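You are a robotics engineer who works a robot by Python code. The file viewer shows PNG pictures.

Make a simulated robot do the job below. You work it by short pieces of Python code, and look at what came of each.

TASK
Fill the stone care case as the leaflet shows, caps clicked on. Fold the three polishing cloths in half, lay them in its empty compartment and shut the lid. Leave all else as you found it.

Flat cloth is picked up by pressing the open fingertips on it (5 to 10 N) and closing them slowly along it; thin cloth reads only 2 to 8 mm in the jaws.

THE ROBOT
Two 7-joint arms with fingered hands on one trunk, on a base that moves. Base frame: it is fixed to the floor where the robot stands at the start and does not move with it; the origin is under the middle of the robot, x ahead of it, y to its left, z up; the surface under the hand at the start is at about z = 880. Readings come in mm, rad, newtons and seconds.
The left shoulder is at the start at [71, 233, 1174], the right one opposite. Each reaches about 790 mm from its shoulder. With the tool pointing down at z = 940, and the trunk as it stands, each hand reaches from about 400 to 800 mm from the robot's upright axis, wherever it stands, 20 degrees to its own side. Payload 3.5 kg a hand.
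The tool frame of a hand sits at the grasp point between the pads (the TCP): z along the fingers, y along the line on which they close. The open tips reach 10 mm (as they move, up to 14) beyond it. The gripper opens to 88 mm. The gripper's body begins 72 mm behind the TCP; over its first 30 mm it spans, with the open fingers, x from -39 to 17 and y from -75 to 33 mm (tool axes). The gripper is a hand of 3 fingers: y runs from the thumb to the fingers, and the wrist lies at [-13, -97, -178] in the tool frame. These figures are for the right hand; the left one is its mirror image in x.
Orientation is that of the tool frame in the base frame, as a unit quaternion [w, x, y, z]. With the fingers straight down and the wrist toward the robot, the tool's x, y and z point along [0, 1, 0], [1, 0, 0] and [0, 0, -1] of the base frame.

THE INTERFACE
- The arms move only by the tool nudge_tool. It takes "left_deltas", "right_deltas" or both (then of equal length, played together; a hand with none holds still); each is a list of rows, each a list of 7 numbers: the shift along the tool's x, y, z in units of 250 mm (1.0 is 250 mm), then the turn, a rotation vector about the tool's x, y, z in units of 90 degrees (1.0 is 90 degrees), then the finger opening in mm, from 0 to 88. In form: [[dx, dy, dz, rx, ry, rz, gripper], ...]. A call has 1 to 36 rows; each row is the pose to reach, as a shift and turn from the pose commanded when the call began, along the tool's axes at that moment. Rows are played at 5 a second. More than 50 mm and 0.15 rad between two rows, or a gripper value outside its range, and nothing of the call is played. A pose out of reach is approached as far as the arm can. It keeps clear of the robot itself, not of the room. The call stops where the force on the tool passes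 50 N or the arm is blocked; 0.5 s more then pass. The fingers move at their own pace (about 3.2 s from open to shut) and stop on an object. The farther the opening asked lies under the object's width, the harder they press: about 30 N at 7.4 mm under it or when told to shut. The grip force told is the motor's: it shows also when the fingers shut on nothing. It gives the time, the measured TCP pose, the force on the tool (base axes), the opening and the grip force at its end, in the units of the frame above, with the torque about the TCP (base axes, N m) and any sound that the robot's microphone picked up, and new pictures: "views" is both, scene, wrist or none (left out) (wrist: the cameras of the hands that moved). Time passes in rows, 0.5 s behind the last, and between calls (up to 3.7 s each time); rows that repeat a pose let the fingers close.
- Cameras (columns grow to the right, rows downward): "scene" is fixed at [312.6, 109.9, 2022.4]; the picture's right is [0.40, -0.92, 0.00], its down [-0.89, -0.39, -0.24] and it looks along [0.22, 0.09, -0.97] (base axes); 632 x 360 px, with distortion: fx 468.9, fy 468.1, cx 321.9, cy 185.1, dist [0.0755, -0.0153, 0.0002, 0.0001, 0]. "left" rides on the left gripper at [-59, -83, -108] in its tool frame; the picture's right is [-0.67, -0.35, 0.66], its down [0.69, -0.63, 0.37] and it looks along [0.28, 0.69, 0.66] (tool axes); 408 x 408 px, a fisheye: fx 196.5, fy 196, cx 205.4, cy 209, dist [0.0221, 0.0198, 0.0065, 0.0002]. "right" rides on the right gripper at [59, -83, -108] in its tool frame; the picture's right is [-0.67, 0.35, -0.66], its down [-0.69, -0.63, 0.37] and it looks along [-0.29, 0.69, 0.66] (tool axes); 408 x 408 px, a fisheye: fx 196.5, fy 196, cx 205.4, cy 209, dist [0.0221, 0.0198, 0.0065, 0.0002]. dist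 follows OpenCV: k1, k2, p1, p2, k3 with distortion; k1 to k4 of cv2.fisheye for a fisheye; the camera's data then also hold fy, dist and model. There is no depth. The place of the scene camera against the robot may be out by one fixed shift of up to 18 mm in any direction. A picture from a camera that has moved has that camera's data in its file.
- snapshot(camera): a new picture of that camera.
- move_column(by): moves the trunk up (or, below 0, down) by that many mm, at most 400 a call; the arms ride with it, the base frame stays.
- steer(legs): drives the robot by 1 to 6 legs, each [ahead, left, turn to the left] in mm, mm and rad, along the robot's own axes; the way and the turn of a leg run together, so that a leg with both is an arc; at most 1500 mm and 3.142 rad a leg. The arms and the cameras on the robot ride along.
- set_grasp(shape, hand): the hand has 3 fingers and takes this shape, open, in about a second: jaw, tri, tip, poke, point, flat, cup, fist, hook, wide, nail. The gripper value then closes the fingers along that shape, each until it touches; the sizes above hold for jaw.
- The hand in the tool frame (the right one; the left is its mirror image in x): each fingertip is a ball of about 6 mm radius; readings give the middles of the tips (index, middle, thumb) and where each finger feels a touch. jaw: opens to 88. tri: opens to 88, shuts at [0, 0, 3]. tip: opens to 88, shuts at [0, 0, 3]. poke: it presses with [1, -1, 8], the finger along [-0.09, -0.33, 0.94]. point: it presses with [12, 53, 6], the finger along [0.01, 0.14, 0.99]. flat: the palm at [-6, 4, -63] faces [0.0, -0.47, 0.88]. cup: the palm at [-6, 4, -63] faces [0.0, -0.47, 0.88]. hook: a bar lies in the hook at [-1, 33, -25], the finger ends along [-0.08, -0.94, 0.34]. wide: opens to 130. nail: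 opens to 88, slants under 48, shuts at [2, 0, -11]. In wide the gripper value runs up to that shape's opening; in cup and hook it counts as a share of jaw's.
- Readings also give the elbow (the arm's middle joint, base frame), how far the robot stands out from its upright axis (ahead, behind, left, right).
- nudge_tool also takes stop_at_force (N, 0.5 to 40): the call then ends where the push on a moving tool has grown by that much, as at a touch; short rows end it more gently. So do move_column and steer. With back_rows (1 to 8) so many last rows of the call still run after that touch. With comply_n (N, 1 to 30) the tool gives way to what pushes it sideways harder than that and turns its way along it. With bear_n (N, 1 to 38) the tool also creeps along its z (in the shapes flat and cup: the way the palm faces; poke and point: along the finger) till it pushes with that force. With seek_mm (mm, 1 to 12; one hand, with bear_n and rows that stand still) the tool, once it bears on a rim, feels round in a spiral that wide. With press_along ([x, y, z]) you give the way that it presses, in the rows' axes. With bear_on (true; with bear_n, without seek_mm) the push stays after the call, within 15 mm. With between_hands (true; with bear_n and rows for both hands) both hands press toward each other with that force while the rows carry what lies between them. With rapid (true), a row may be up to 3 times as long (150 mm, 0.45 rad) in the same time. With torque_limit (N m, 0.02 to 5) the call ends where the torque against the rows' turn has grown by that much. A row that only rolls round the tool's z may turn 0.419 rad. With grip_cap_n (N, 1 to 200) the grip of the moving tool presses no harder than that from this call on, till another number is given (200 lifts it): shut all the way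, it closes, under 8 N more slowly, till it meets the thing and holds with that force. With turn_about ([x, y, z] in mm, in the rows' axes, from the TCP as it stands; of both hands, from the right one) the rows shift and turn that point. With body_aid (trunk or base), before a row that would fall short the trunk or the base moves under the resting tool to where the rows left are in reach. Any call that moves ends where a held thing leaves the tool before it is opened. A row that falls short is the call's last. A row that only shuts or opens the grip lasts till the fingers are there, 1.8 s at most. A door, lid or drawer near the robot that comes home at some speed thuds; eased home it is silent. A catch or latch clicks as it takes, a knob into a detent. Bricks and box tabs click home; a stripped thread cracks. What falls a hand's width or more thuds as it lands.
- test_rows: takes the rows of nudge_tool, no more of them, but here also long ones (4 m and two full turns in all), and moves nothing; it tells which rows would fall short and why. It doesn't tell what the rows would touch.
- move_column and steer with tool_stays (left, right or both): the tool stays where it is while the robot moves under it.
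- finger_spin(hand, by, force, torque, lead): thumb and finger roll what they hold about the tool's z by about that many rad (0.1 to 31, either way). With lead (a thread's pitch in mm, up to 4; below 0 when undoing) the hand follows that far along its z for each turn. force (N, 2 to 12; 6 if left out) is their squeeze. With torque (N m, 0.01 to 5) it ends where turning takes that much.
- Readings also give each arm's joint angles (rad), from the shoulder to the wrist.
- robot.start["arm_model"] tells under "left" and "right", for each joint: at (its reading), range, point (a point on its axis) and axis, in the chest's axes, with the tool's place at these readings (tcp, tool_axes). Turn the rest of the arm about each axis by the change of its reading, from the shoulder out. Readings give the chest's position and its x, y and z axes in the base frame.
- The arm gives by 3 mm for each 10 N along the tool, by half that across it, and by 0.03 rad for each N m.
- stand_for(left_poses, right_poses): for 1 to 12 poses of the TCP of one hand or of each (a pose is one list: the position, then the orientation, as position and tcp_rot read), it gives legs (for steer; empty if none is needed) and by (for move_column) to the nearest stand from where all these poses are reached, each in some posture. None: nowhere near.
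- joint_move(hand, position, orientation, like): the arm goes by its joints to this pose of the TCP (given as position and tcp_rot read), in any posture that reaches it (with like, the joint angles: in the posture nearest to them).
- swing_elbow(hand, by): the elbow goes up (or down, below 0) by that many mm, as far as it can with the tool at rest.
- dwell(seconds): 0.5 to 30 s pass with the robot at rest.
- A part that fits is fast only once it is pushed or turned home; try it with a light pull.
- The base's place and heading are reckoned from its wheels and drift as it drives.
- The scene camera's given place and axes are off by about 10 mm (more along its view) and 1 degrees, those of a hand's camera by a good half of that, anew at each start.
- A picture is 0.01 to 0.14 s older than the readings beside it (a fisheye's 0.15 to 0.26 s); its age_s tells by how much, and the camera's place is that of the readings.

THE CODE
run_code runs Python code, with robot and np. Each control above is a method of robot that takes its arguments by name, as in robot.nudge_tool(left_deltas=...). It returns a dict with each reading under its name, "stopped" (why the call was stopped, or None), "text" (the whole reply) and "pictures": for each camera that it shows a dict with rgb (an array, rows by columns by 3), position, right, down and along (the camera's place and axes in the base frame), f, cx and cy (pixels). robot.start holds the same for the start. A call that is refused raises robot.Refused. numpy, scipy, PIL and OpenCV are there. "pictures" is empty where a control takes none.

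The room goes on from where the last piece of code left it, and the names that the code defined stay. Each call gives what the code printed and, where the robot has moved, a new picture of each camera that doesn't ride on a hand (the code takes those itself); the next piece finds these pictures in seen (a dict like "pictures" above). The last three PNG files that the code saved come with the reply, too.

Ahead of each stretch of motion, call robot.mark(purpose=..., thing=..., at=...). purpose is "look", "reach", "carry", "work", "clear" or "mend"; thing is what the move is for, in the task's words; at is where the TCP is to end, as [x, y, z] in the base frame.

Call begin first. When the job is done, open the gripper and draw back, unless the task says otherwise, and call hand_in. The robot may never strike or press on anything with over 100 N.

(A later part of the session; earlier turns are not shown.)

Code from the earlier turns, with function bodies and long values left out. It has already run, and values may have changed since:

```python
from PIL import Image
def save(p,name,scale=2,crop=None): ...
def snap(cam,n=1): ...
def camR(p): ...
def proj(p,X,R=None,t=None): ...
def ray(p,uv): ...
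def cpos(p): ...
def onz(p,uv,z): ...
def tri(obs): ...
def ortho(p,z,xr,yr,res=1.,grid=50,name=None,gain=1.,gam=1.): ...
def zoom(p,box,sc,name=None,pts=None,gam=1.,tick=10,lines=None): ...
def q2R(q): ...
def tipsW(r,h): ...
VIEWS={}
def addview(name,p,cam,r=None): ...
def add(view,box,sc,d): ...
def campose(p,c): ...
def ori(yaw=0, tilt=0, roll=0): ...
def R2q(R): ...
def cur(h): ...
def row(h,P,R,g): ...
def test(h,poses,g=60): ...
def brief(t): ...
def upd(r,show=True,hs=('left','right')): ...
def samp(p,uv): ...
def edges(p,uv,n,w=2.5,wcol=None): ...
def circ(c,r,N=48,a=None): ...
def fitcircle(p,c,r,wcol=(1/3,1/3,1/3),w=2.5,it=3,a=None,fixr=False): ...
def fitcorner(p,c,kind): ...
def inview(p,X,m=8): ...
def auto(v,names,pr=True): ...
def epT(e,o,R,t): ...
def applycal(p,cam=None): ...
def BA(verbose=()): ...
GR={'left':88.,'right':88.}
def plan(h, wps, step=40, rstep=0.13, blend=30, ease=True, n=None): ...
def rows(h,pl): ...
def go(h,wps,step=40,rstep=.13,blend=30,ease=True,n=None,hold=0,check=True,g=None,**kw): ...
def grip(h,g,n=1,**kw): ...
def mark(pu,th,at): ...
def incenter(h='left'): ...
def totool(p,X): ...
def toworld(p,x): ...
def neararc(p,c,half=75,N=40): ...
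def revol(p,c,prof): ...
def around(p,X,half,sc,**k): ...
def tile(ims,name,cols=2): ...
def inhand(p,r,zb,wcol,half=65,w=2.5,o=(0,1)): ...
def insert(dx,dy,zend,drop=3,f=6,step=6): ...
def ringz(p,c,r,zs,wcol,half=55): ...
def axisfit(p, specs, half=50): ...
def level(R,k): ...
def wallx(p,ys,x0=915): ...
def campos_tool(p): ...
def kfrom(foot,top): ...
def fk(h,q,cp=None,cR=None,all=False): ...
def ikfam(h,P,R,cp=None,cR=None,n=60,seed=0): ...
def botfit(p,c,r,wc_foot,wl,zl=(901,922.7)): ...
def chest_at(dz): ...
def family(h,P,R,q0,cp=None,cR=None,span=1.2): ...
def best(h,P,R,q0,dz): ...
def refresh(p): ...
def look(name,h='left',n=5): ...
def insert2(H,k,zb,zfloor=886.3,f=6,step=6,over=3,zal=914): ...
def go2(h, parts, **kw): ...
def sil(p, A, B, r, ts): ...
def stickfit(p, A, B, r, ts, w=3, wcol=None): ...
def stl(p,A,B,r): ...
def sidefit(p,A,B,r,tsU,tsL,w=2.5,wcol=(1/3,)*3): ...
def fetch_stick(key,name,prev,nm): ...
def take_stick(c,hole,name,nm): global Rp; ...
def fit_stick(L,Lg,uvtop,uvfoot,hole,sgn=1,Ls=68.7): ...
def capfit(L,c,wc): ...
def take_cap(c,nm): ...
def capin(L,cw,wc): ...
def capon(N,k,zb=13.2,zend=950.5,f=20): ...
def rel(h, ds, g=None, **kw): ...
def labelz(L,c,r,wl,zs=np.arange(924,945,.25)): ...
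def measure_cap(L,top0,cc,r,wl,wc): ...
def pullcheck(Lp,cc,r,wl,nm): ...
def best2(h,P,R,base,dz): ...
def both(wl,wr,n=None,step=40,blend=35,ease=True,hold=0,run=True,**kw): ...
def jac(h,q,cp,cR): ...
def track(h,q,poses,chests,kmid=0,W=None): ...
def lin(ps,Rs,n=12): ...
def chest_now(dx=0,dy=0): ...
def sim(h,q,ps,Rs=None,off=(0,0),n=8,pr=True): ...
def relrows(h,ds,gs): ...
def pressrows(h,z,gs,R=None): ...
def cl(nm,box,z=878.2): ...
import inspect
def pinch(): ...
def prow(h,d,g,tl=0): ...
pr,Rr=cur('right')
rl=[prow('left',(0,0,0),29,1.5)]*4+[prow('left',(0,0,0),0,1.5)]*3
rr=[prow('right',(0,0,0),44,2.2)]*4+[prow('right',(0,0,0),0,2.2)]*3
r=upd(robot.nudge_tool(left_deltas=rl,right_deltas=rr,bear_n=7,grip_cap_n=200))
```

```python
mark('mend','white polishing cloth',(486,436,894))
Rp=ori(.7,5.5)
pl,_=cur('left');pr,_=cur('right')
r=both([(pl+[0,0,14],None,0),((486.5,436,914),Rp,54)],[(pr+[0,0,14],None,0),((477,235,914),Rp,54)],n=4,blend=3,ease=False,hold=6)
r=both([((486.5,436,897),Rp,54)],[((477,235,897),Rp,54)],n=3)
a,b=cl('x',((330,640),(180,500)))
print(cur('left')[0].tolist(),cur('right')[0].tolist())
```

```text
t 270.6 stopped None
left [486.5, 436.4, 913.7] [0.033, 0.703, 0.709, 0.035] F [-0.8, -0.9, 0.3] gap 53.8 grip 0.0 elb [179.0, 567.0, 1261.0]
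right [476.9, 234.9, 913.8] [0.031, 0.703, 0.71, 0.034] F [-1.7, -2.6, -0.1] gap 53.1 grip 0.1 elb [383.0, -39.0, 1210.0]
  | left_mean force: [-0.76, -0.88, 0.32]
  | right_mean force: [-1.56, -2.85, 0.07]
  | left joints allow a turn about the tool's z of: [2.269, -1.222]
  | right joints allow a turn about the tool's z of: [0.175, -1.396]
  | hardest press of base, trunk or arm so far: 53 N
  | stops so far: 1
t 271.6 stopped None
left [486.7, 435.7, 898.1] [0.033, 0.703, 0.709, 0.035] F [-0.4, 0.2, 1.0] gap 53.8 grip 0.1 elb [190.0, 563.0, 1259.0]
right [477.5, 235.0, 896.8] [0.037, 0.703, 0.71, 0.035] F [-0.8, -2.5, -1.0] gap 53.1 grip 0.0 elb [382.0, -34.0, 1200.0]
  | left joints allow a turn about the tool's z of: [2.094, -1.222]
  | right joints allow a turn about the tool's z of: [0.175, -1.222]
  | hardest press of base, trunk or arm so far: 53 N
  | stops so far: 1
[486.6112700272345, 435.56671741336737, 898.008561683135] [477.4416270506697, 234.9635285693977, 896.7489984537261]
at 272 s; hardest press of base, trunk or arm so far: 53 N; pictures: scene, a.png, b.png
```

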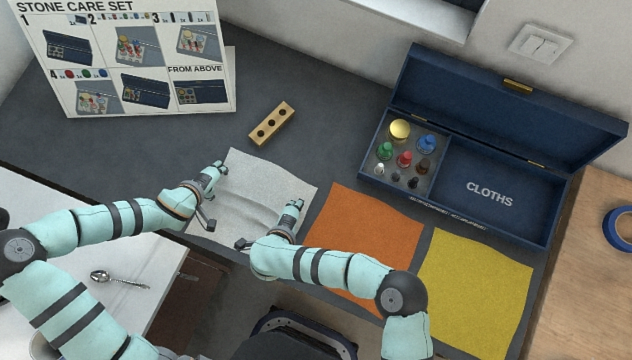

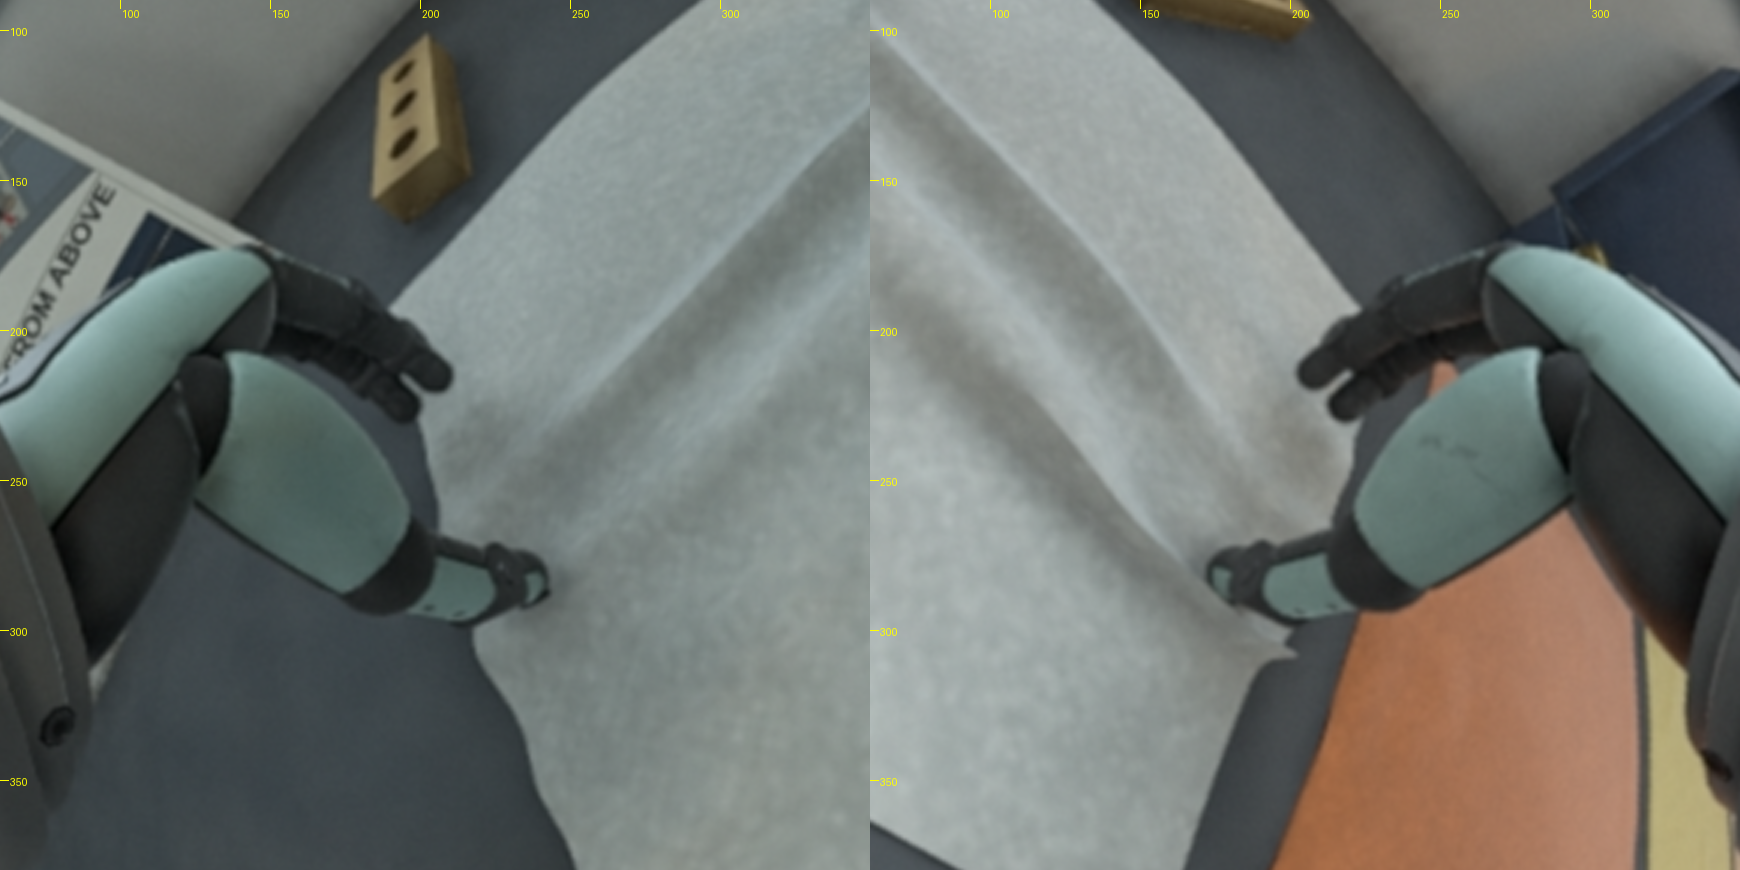

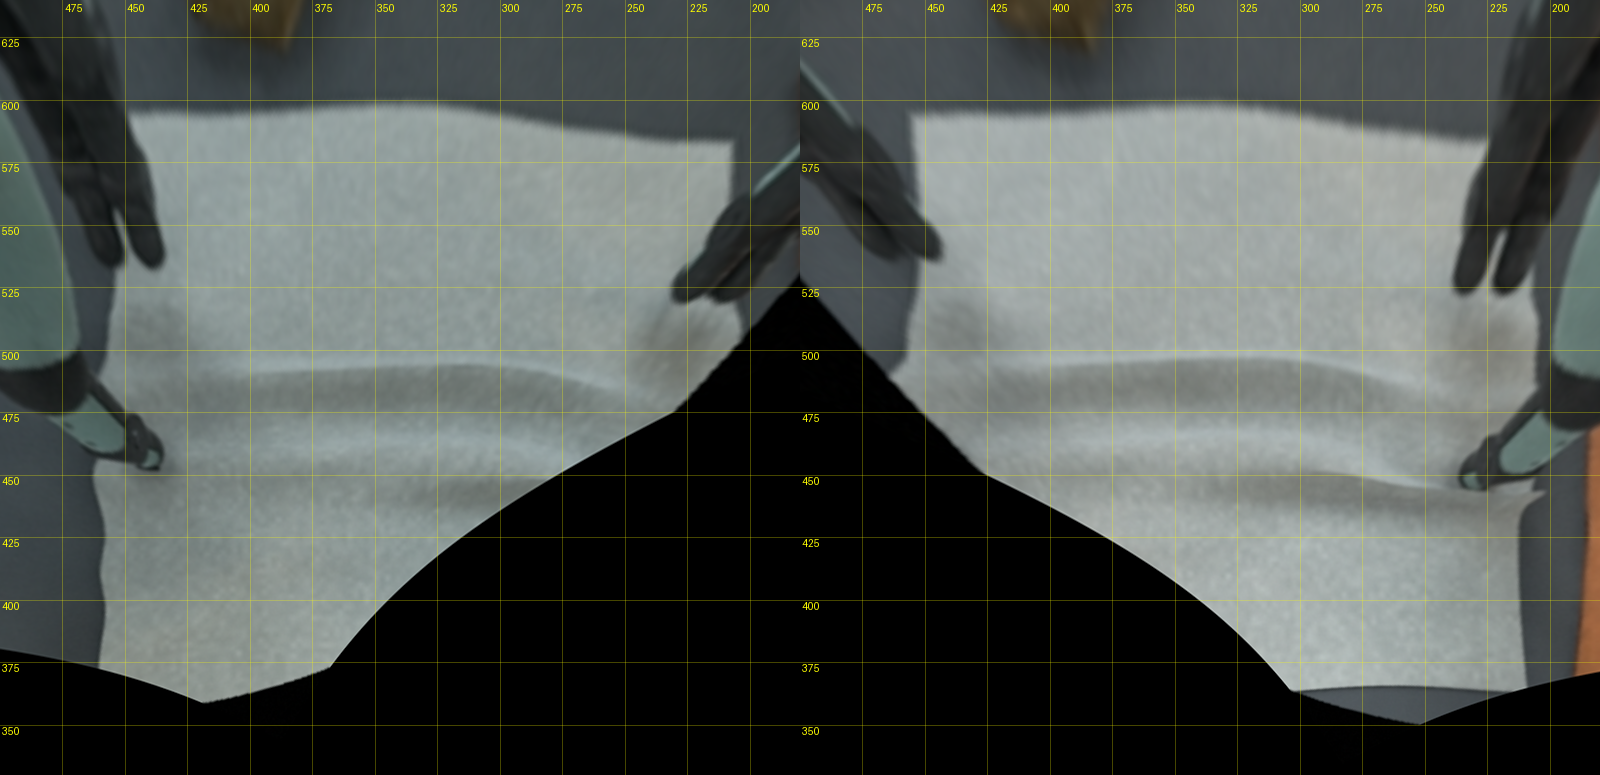

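```python
mark('work','white polishing cloth',(486,436,892))
sq=[54]*5+[49,45,41,37,33,29,25,21,17,17]
dz=[0]*5+list(np.linspace(.1,1,10))
rw=[[0,0,d/250,0,0,0,g] for g,d in zip(sq,dz)]
r=upd(robot.nudge_tool(left_deltas=rw,right_deltas=rw,bear_n=6));GR['left']=GR['right']=17
print({k:v for k,v in r.items() if 'fingertips' in k})
a,b=cl('x',((330,640),(180,500)))
```

```text
t 277.3 stopped None
left [489.6, 435.3, 891.5] [0.034, 0.703, 0.709, 0.036] F [4.8, -1.2, 9.4] gap 18.1 grip 0.1 elb [197.0, 561.0, 1258.0]
right [479.1, 235.2, 890.0] [0.037, 0.703, 0.709, 0.037] F [-0.5, -3.0, 5.9] gap 10.5 grip 1.0 elb [382.0, -32.0, 1195.0]
  | left joints allow a turn about the tool's z of: [1.92, -1.222]
  | right joints allow a turn about the tool's z of: [0.175, -1.222]
  | hardest press of base, trunk or arm so far: 53 N
  | stops so far: 1
{'left_fingertips': [[-5.1, 14.7, 2.6], [8.9, 13.5, 3.8], [0.0, -13.0, 1.5]], 'right_fingertips': [[5.5, 9.1, 3.2], [-9.2, 11.4, 3.3], [1.0, -5.1, 0.8]]}
at 277 s; hardest press of base, trunk or arm so far: 53 N; pictures: scene, a.png, b.png
```

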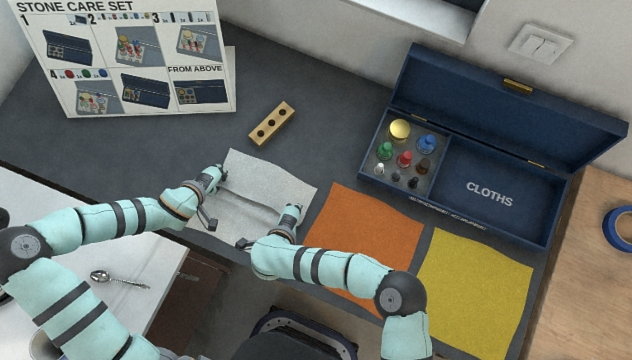

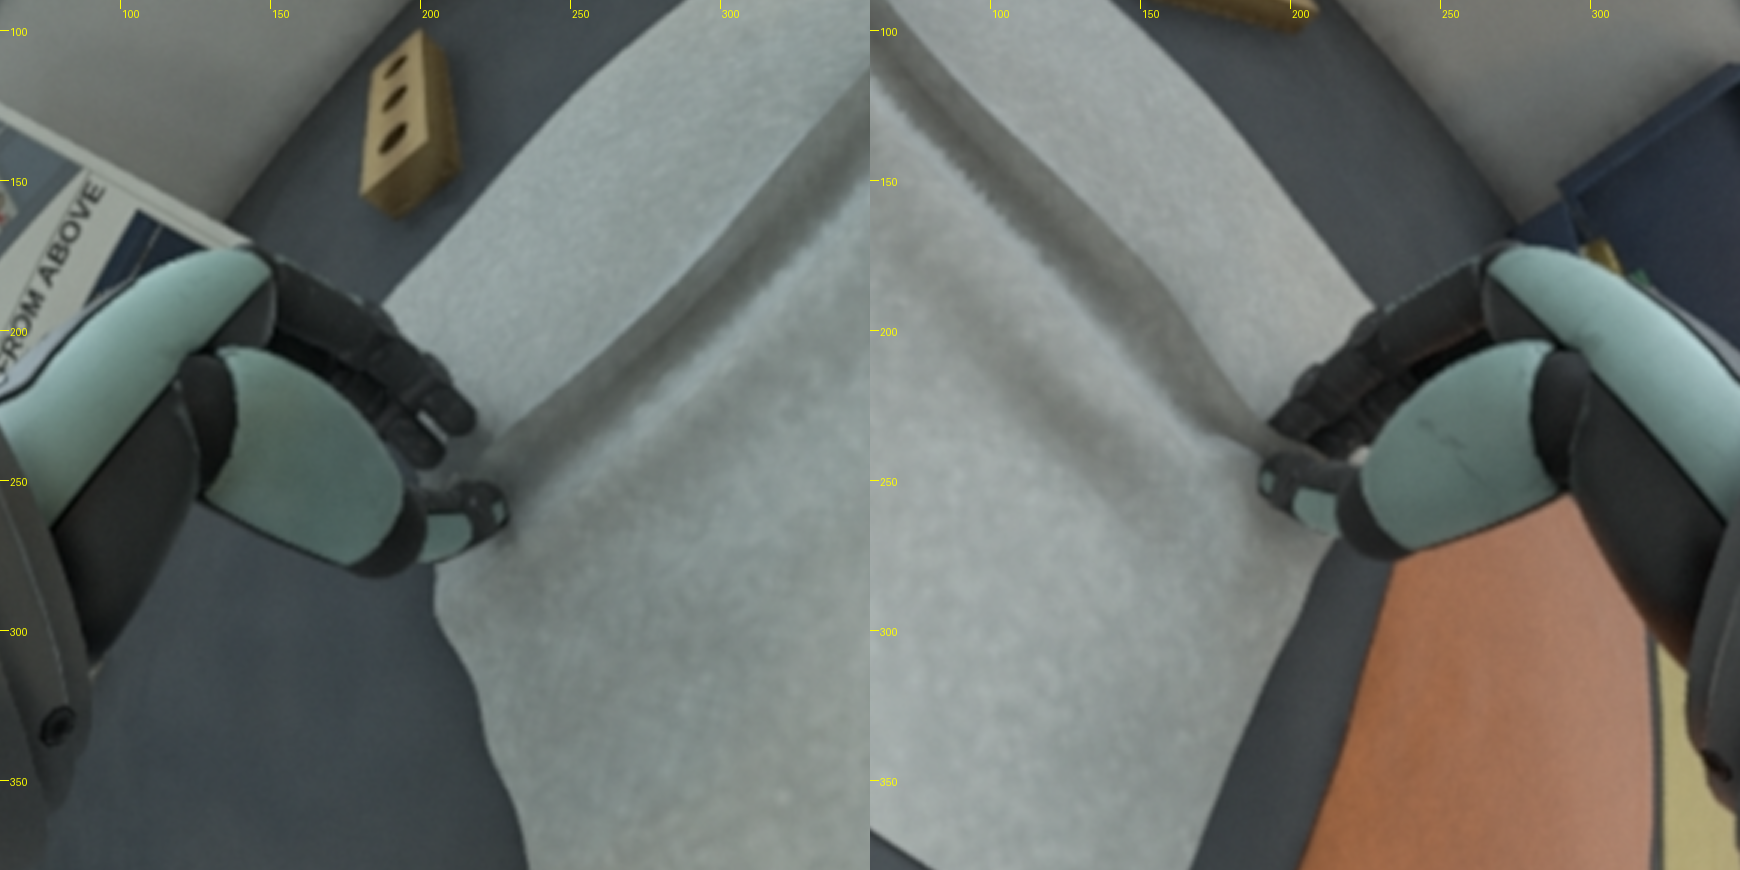

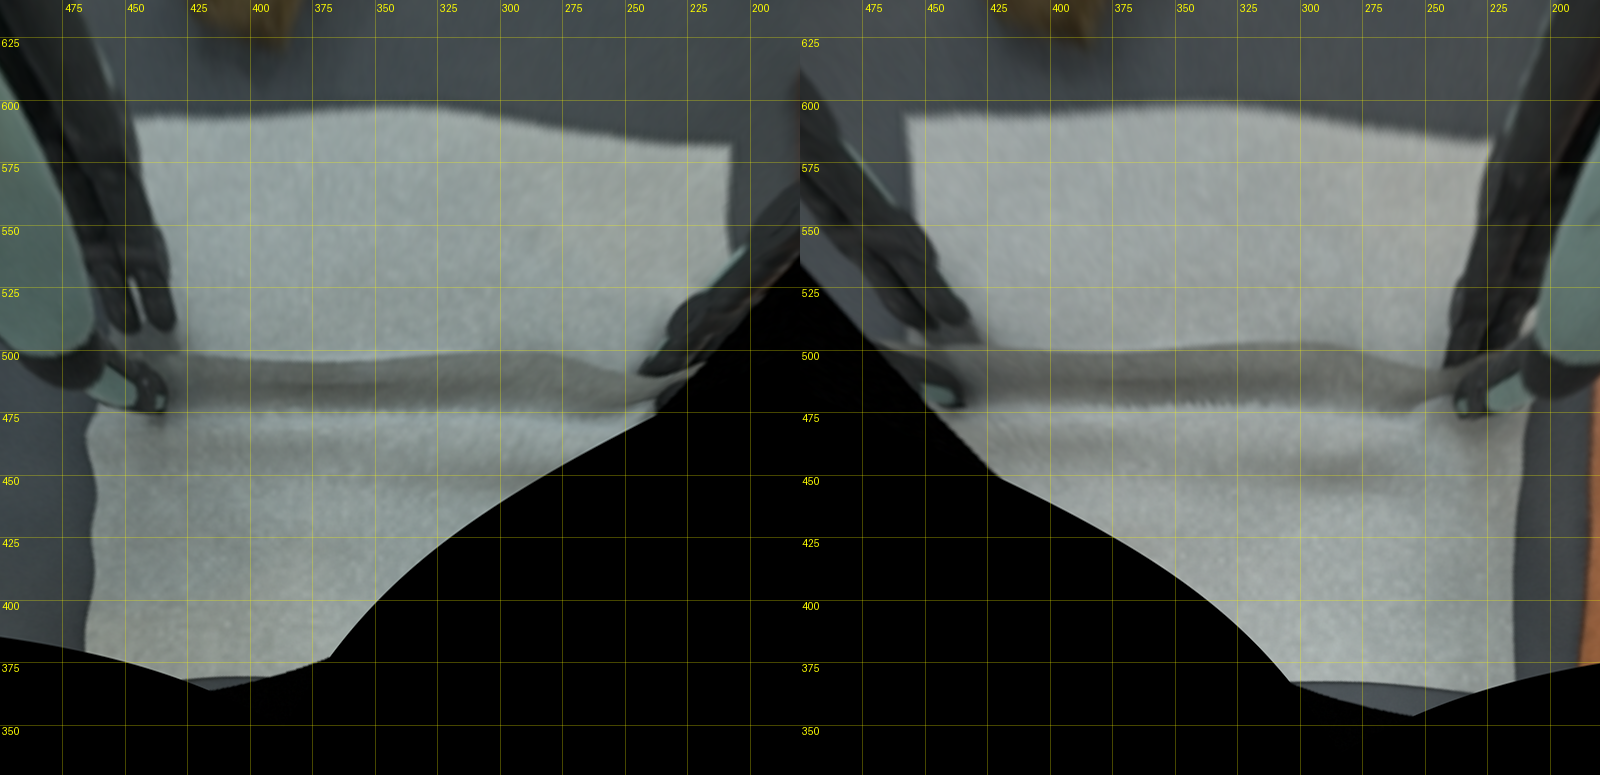

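```python
rl=[[0,0,0,0,0,0,g] for g in [13,13,0,0,0]]
rr=[[0,0,0,0,0,0,g] for g in [13,13,0,0,0]]
r=upd(robot.nudge_tool(left_deltas=rl,right_deltas=rr,bear_n=5));GR['left']=GR['right']=0
print({k:v for k,v in r.items() if 'fingertips' in k})
a,b=cl('x',((330,640),(180,500)))
```

```text
t 279.8 stopped None
left [487.2, 435.6, 889.9] [0.033, 0.703, 0.709, 0.036] F [-1.1, -1.5, 5.1] gap 1.9 grip 29.7 elb [198.0, 561.0, 1257.0]
right [477.4, 235.1, 891.6] [0.037, 0.702, 0.71, 0.037] F [-2.7, -0.1, 2.1] gap 0.0 grip 29.8 elb [382.0, -33.0, 1196.0]
  | left_mean force: [-0.81, -0.87, 3.92]
  | right_mean force: [-0.68, -1.18, 4.97]
  | left joints allow a turn about the tool's z of: [1.92, -1.222]
  | right joints allow a turn about the tool's z of: [0.175, -1.222]
  | hardest press of base, trunk or arm so far: 53 N
  | stops so far: 1
{'left_fingertips': [[-5.3, 4.0, 0.7], [9.7, 4.1, 3.1], [1.7, -3.8, 1.8]], 'right_fingertips': [[5.7, 3.9, 3.5], [-8.8, 3.1, 2.9], [0.4, -2.0, 1.8]]}
at 280 s; hardest press of base, trunk or arm so far: 53 N; pictures: scene, a.png, b.png
```

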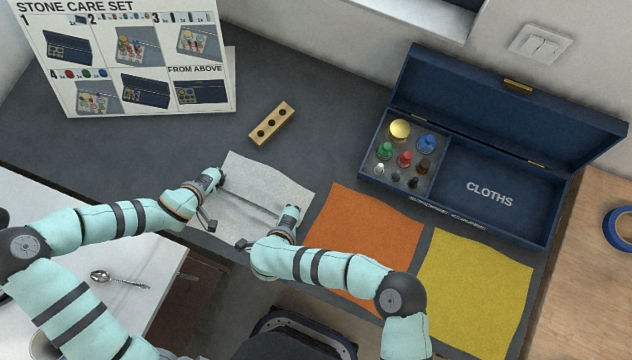

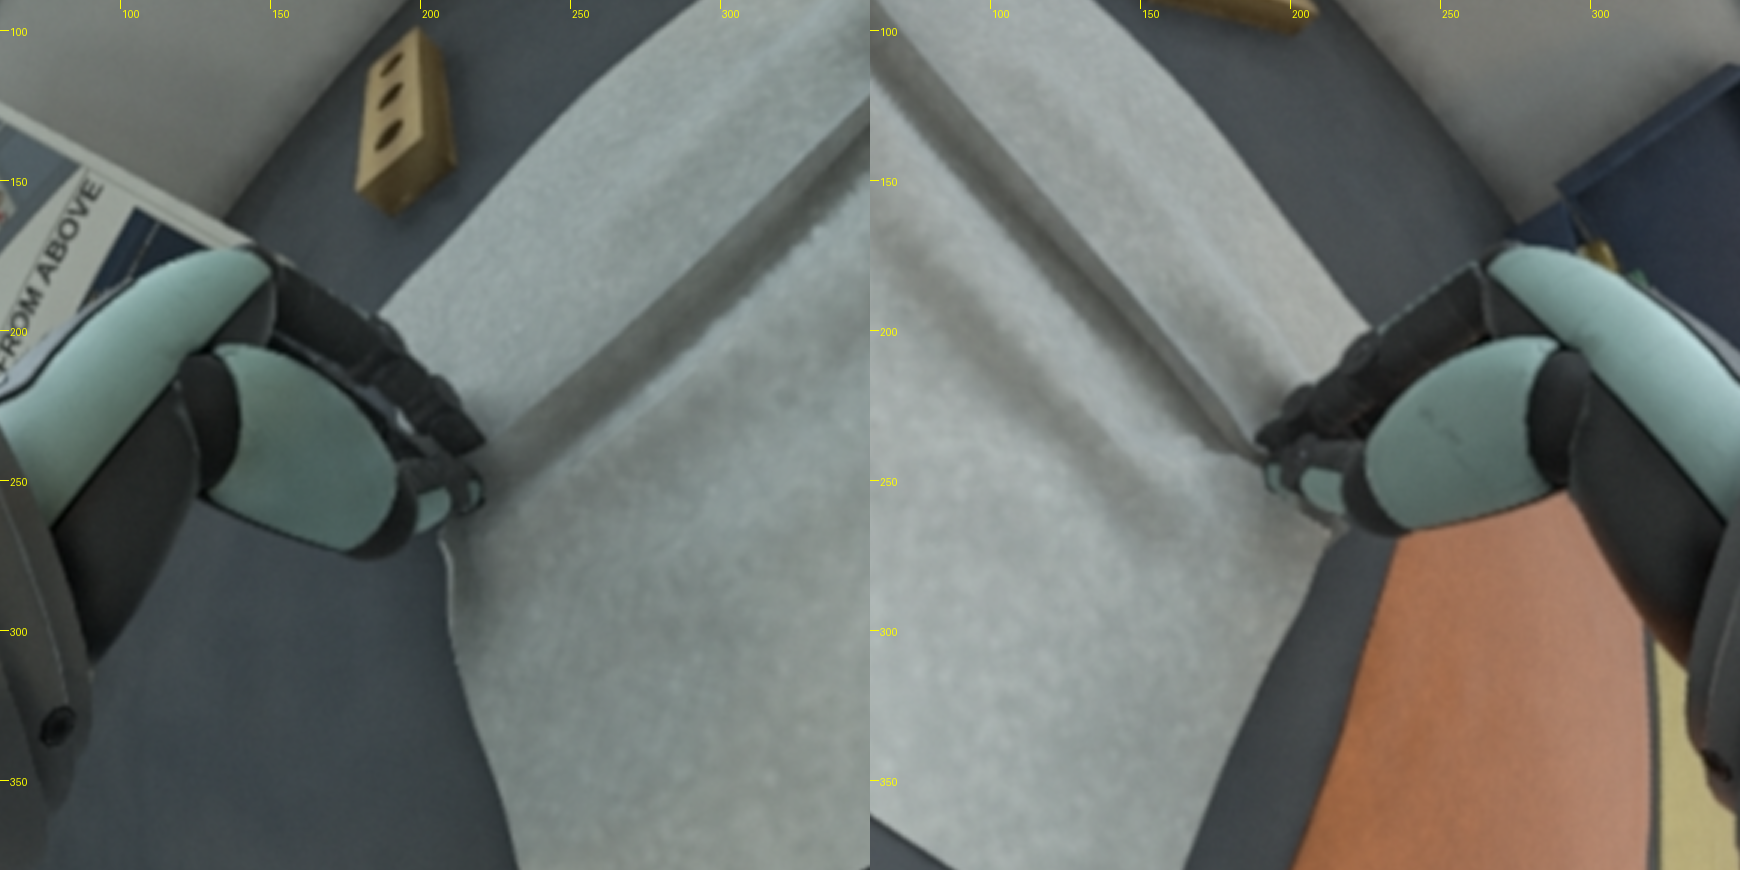

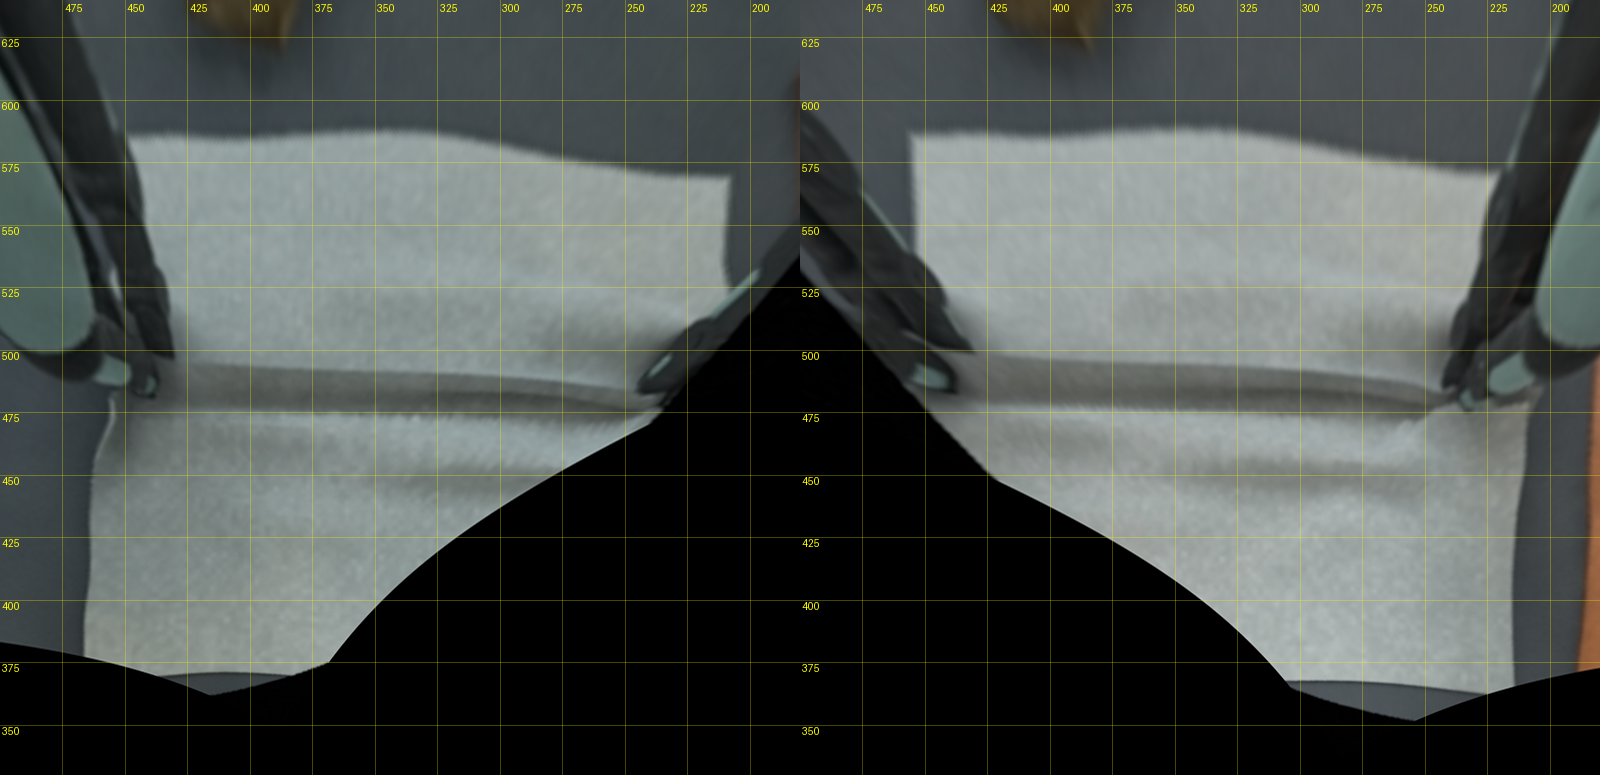

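```python
print([l for l in r['text'].split('\n') if l.startswith('stands') or l.startswith('robot x') or l.startswith('trunk') or l.startswith('chest')])
R5=ori(0,5.5)
for base in[(40,-120),(40,-160),(40,-200),(55,-160),(55,-200),(55,-230)]:
  for dz in(-15,-40):
    o=[]
    for nm,h,P in[('oL','left',(488,156,892)),('oR','right',(482,-46,892)),('oLu','left',(488,156,1030)),('oRu','right',(482,-46,1030)),('yL','left',(488,-121,892)),('yR','right',(488,-321,892)),('yLu','left',(488,-121,1030)),('yRu','right',(488,-321,1030)),('cLu','left',(680,-92,1075)),('cRu','right',(680,-292,1075)),('cL','left',(790,-92,902)),('cR','right',(790,-292,902))]:
        o.append(nm+':'+best2(h,P,R5 if nm[0]!='c' else ori(0,15),base,dz))
    print(base,dz,' '.join(o))
p=snap('scene',3); p['cam']='scene'; applycal(p)
zoom(p,(0,0,632,360),2).save('s.png')
```

```text
['trunk travel left (down, up): [-220.0, 235.0]', 'robot x, y, heading: [36.5, 69.9, -0.003]', 'stands out: [480.0, 250.0, 570.0, 310.0]', 'chest position: [53.7, 69.6, 1142.4]', 'chest axes: [[0.989, -0.0049, -0.1476], [0.0047, 1.0, -0.0018], [0.1476, 0.0011, 0.989]]']
(40, -120) -15 oL:0.17 oR:0.28 oLu:0.12 oRu:0.50 yL:0.47 yR:-0.15 yLu:0.42 yRu:0.10 cLu:1.02 cRu:0.54 cL:0.58 cR:0.56
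(40, -120) -40 oL:0.10 oR:0.37 oLu:0.11 oRu:0.52 yL:0.40 yR:-0.08 yLu:0.40 yRu:0.08 cLu:1.00 cRu:0.60 cL:0.76 cR:0.54
(40, -160) -15 oL:0.21 oR:0.38 oLu:0.17 oRu:0.47 yL:0.39 yR:-0.14 yLu:0.32 yRu:0.11 cLu:0.95 cRu:0.54 cL:0.75 cR:0.55
(40, -160) -40 oL:0.14 oR:0.47 oLu:0.15 oRu:0.56 yL:0.31 yR:-0.07 yLu:0.31 yRu:0.09 cLu:0.91 cRu:0.59 cL:0.89 cR:0.53
(40, -200) -15 oL:0.27 oR:0.45 oLu:0.23 oRu:0.52 yL:0.29 yR:-0.11 yLu:0.24 yRu:0.14 cLu:0.89 cRu:0.55 cL:0.86 cR:0.57
(40, -200) -40 oL:0.20 oR:0.49 oLu:0.22 oRu:0.60 yL:0.22 yR:-0.04 yLu:0.22 yRu:0.13 cLu:0.86 cRu:0.60 cL:0.99 cR:0.54
(55, -160) -15 oL:0.16 oR:0.38 oLu:0.11 oRu:0.48 yL:0.34 yR:-0.19 yLu:0.28 yRu:0.05 cLu:0.88 cRu:0.50 cL:0.86 cR:0.45
(55, -160) -40 oL:0.09 oR:0.48 oLu:0.10 oRu:0.58 yL:0.26 yR:-0.11 yLu:0.26 yRu:0.04 cLu:0.84 cRu:0.56 cL:0.94 cR:0.44
(55, -200) -15 oL:0.22 oR:0.44 oLu:0.18 oRu:0.53 yL:0.25 yR:-0.15 yLu:0.19 yRu:0.09 cLu:0.82 cRu:0.51 cL:0.97 cR:0.47
(55, -200) -40 oL:0.15 oR:0.47 oLu:0.17 oRu:0.59 yL:0.19 yR:-0.07 yLu:0.17 yRu:0.08 cLu:0.79 cRu:0.57 cL:1.03 cR:0.46
(55, -230) -15 oL:0.27 oR:0.35 oLu:0.24 oRu:0.56 yL:0.19 yR:-0.11 yLu:0.15 yRu:0.14 cLu:0.78 cRu:0.53 cL:1.03 cR:0.49
(55, -230) -40 oL:0.21 oR:0.38 oLu:0.23 oRu:0.57 yL:0.12 yR:-0.03 yLu:0.13 yRu:0.12 cLu:0.76 cRu:0.59 cL:1.11 cR:0.48
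at 280 s; hardest press of base, trunk or arm so far: 53 N; pictures: s.png
```

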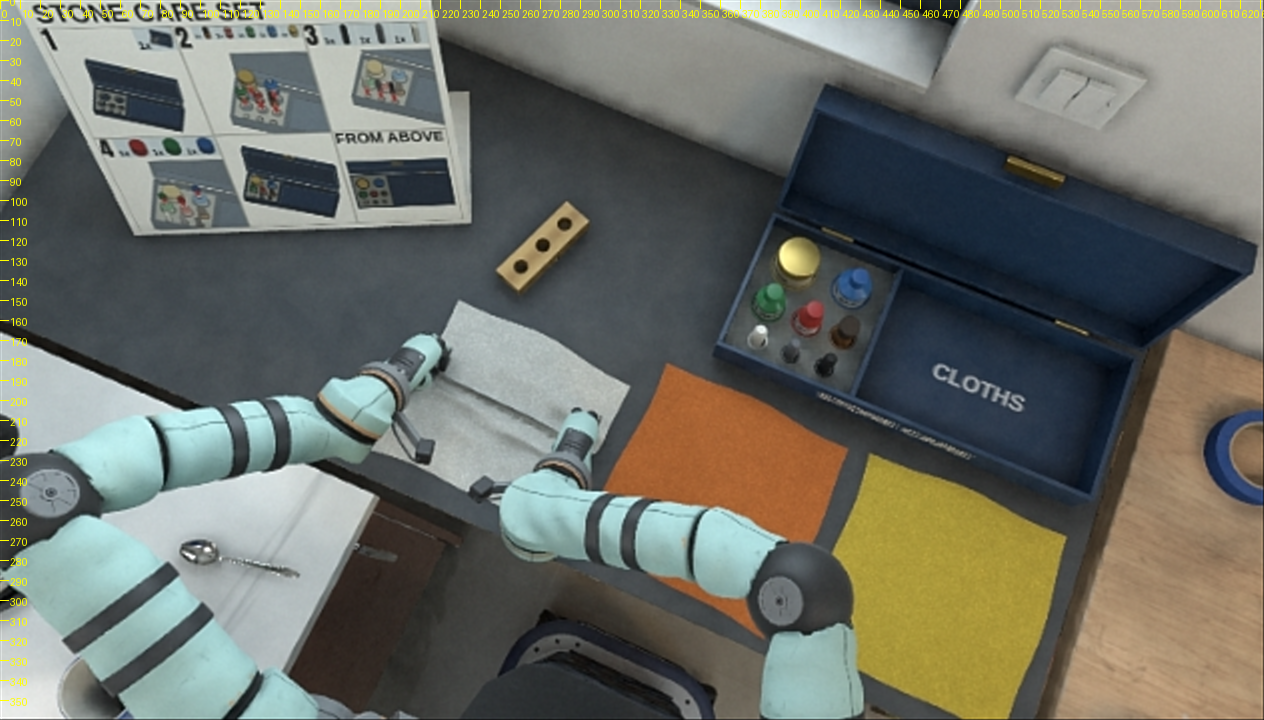

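```python
print(list(VIEWS.keys()))
ps=robot.start['pictures']
print({k:(np.round(v['position']).tolist(),np.round(v['along'],2).tolist()) for k,v in ps.items()})
pr_=snap('right',3)
ims=[Image.fromarray(pr_['rgb']).resize((816,816),Image.BICUBIC)]
if 'right' in ps: ims.append(Image.fromarray(np.array(ps['right']['rgb'],np.uint8)).resize((816,816),Image.BICUBIC))
tile(ims,'a.png')
for k,v in VIEWS.items():
    uv=proj(v,np.array([[333,-365,878.],[200,-400,878]]))
    if (uv>0).all() and (uv<408).all(): print(k,uv.round().tolist())
```

```text
['S0', 'L0', 'R0', 'L1', 'R1', 'L2', 'R2', 'S1', 'L3', 'L4', 'L5', 'L6', 'L7', 'L8', 'L9', 'L10', 'L11', 'L12', 'L13', 'L14', 'L15', 'L16', 'L17', 'L18', 'L19', 'L20', 'L21', 'L22', 'L23', 'L24', 'L25', 'L26', 'L27', 'L28', 'R3', 'L29', 'L30', 'L31g', 'L31', 'L32', 'L33', 'L34g', 'L34', 'L35', 'L36', 'L37', 'L38', 'L39', 'L40', 'L41', 'L42', 'L43', 'L44', 'L45', 'L46', 'L47', 'L48', 'L49', 'L50', 'L51', 'R4', 'L52', 'R5', 'L53', 'R6', 'L54', 'R7', 'L55', 'R8', 'L56', 'R9', 'L57', 'R10', 'L58', 'R11']
{'scene': ([313.0, 110.0, 2022.0], [0.22, 0.09, -0.97]), 'right': ([377.0, -208.0, 1278.0], [0.7, -0.28, -0.66]), 'left': ([412.0, 129.0, 1313.0], [0.69, 0.29, -0.66])}
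at 280 s; hardest press of base, trunk or arm so far: 53 N; pictures: a.png
```

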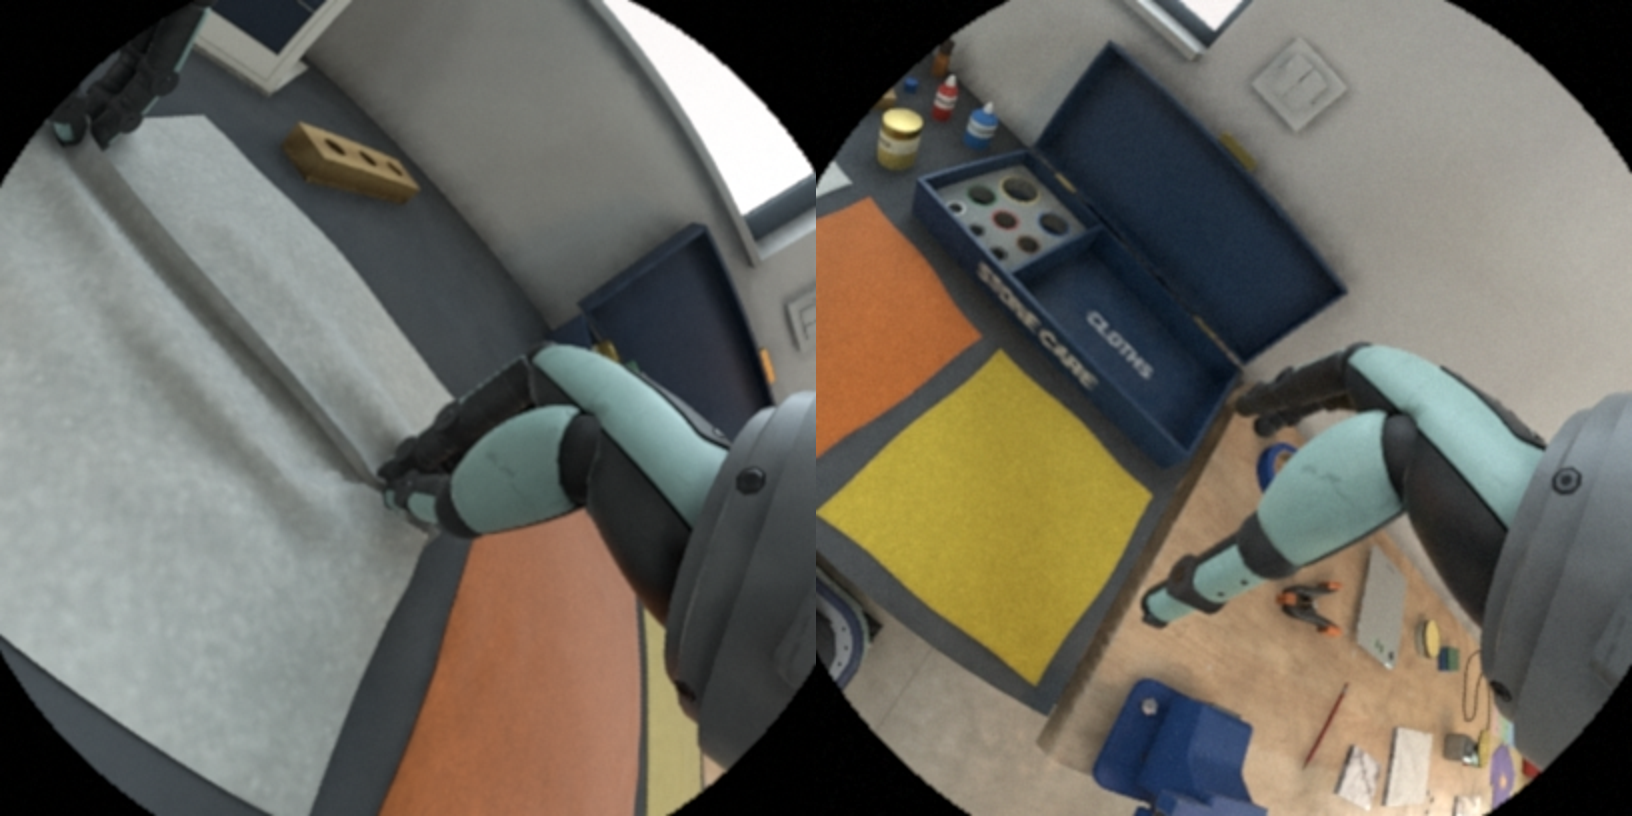

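```python
for k in('R0','R1','R2','R3'): print(k,VIEWS[k]['position'].round().tolist(),np.round(VIEWS[k]['along'],2).tolist())
tile([zoom(VIEWS[k],(60,250,330,408),3,tick=20) for k in('R0','R1')],'a.png')
tile([zoom(VIEWS[k],(60,250,330,408),3,tick=20) for k in('R2','R3')],'b.png')
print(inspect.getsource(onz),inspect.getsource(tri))
```

```text
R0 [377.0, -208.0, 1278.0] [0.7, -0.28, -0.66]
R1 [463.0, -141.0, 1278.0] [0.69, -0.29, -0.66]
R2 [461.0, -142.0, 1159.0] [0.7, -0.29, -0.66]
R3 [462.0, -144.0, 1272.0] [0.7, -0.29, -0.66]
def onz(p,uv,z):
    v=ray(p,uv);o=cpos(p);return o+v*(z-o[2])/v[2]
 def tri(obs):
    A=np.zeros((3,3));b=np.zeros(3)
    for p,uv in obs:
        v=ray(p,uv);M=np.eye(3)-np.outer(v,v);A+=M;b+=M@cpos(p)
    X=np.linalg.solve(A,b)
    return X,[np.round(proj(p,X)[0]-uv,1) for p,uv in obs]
at 280 s; hardest press of base, trunk or arm so far: 53 N; pictures: a.png, b.png
```

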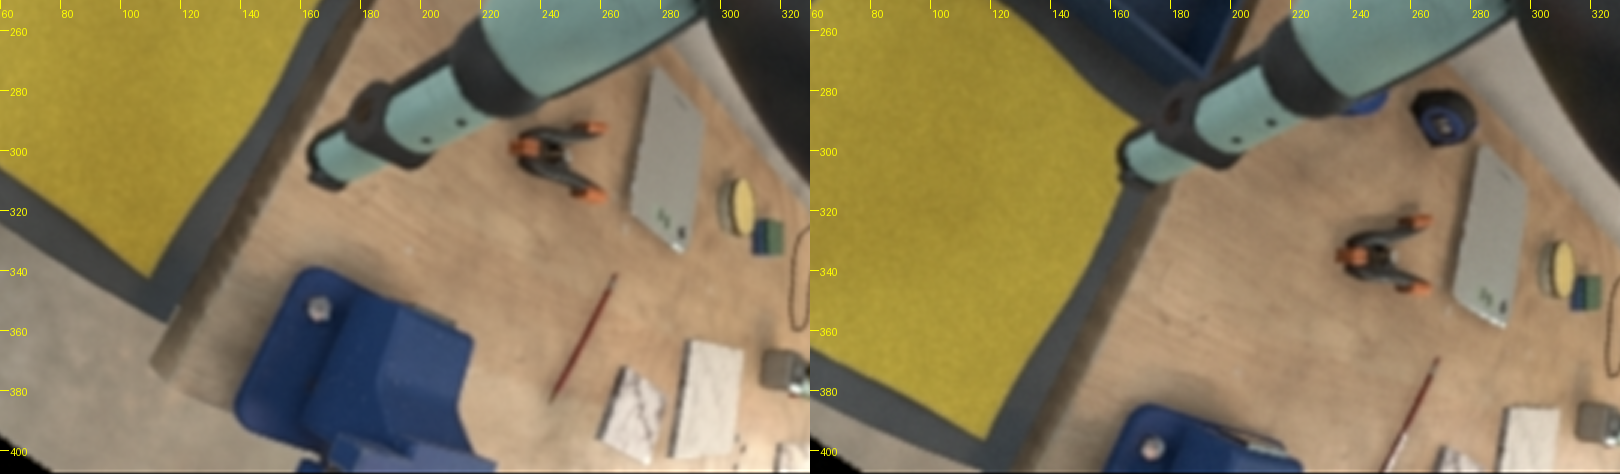

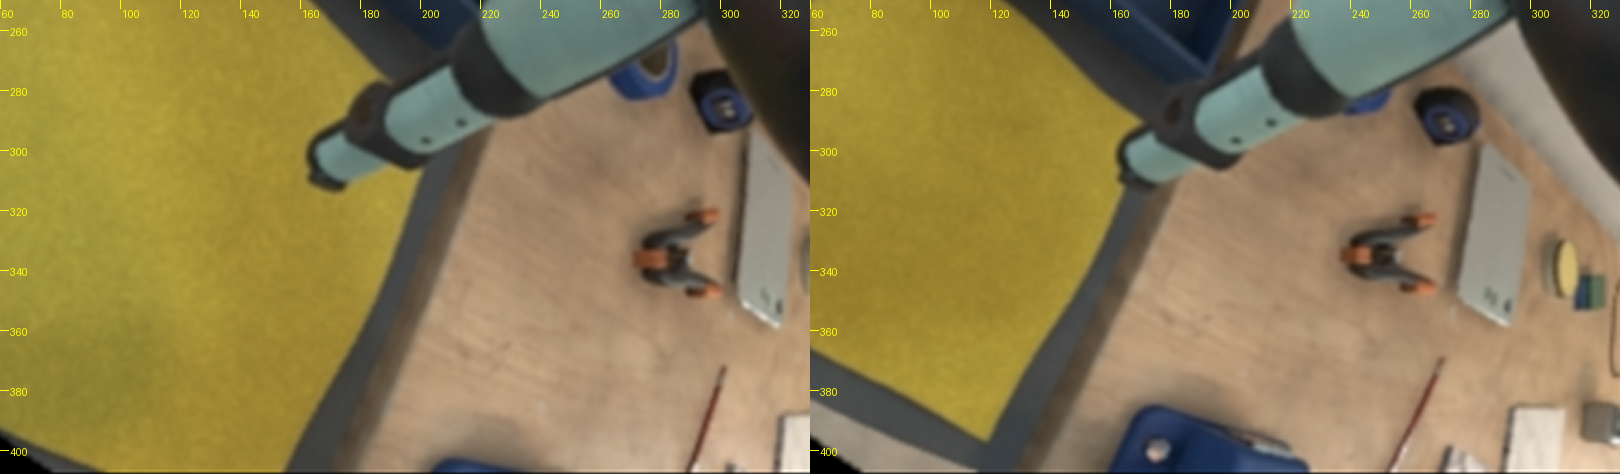

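```python
A_,B_=VIEWS['R0'],VIEWS['R1']
for nm,u,v in[('bolt',(166,352.5),(174,399)),('top far corner',(218,364),(224,404.5)),('top far left',(193,355),(199,398)),('clamp',(231,299),(236,335.5)),('pencil tip',(265,341),(269,369))]:
    X,e=tri([(A_,np.array(u,float)),(B_,np.array(v,float))]);print(nm,X.round().tolist(),e)
for z in(900,920,940): print(z,onz(A_,np.array([115,376.]),z).round().tolist(),onz(A_,np.array([110,371.]),z).round().tolist(), onz(A_,np.array([139,388.]),z).round().tolist())
for z in(1000,1050,1080): print(z,[onz(A_,np.array(u,float),z).round().tolist() for u in[(175,395),(225,404),(186,385),(213,385),(160,405)]])
ortho(A_,915,(150,900),(-900,-250),1,50,'b.png')
```

```text
bolt [390.0, -455.0, 898.0] [array([ 0.1, -0. ]), array([-0.1,  0. ])]
top far corner [412.0, -574.0, 932.0] [array([-0.2,  0. ]), array([ 0.2, -0. ])]
top far left [410.0, -515.0, 907.0] [array([-0.5,  0.1]), array([ 0.5, -0.1])]
clamp [600.0, -587.0, 889.0] [array([-0.3,  0. ]), array([ 0.3, -0. ])]
pencil tip [550.0, -822.0, 879.0] [array([-0.,  0.]), array([ 0., -0.])]
900 [305.0, -378.0, 900.0] [309.0, -365.0, 900.0] [301.0, -434.0, 900.0]
920 [308.0, -369.0, 920.0] [313.0, -357.0, 920.0] [305.0, -422.0, 920.0]
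940 [312.0, -360.0, 940.0] [316.0, -349.0, 940.0] [309.0, -410.0, 940.0]
1000 [[328.0, -437.0, 1000.0], [335.0, -560.0, 1000.0], [349.0, -450.0, 1000.0], [364.0, -509.0, 1000.0], [306.0, -419.0, 1000.0]]
1050 [[336.0, -396.0, 1050.0], [341.0, -496.0, 1050.0], [353.0, -406.0, 1050.0], [365.0, -455.0, 1050.0], [318.0, -381.0, 1050.0]]
1080 [[341.0, -371.0, 1080.0], [345.0, -458.0, 1080.0], [356.0, -380.0, 1080.0], [366.0, -423.0, 1080.0], [325.0, -358.0, 1080.0]]
at 280 s; hardest press of base, trunk or arm so far: 53 N; pictures: b.png
```

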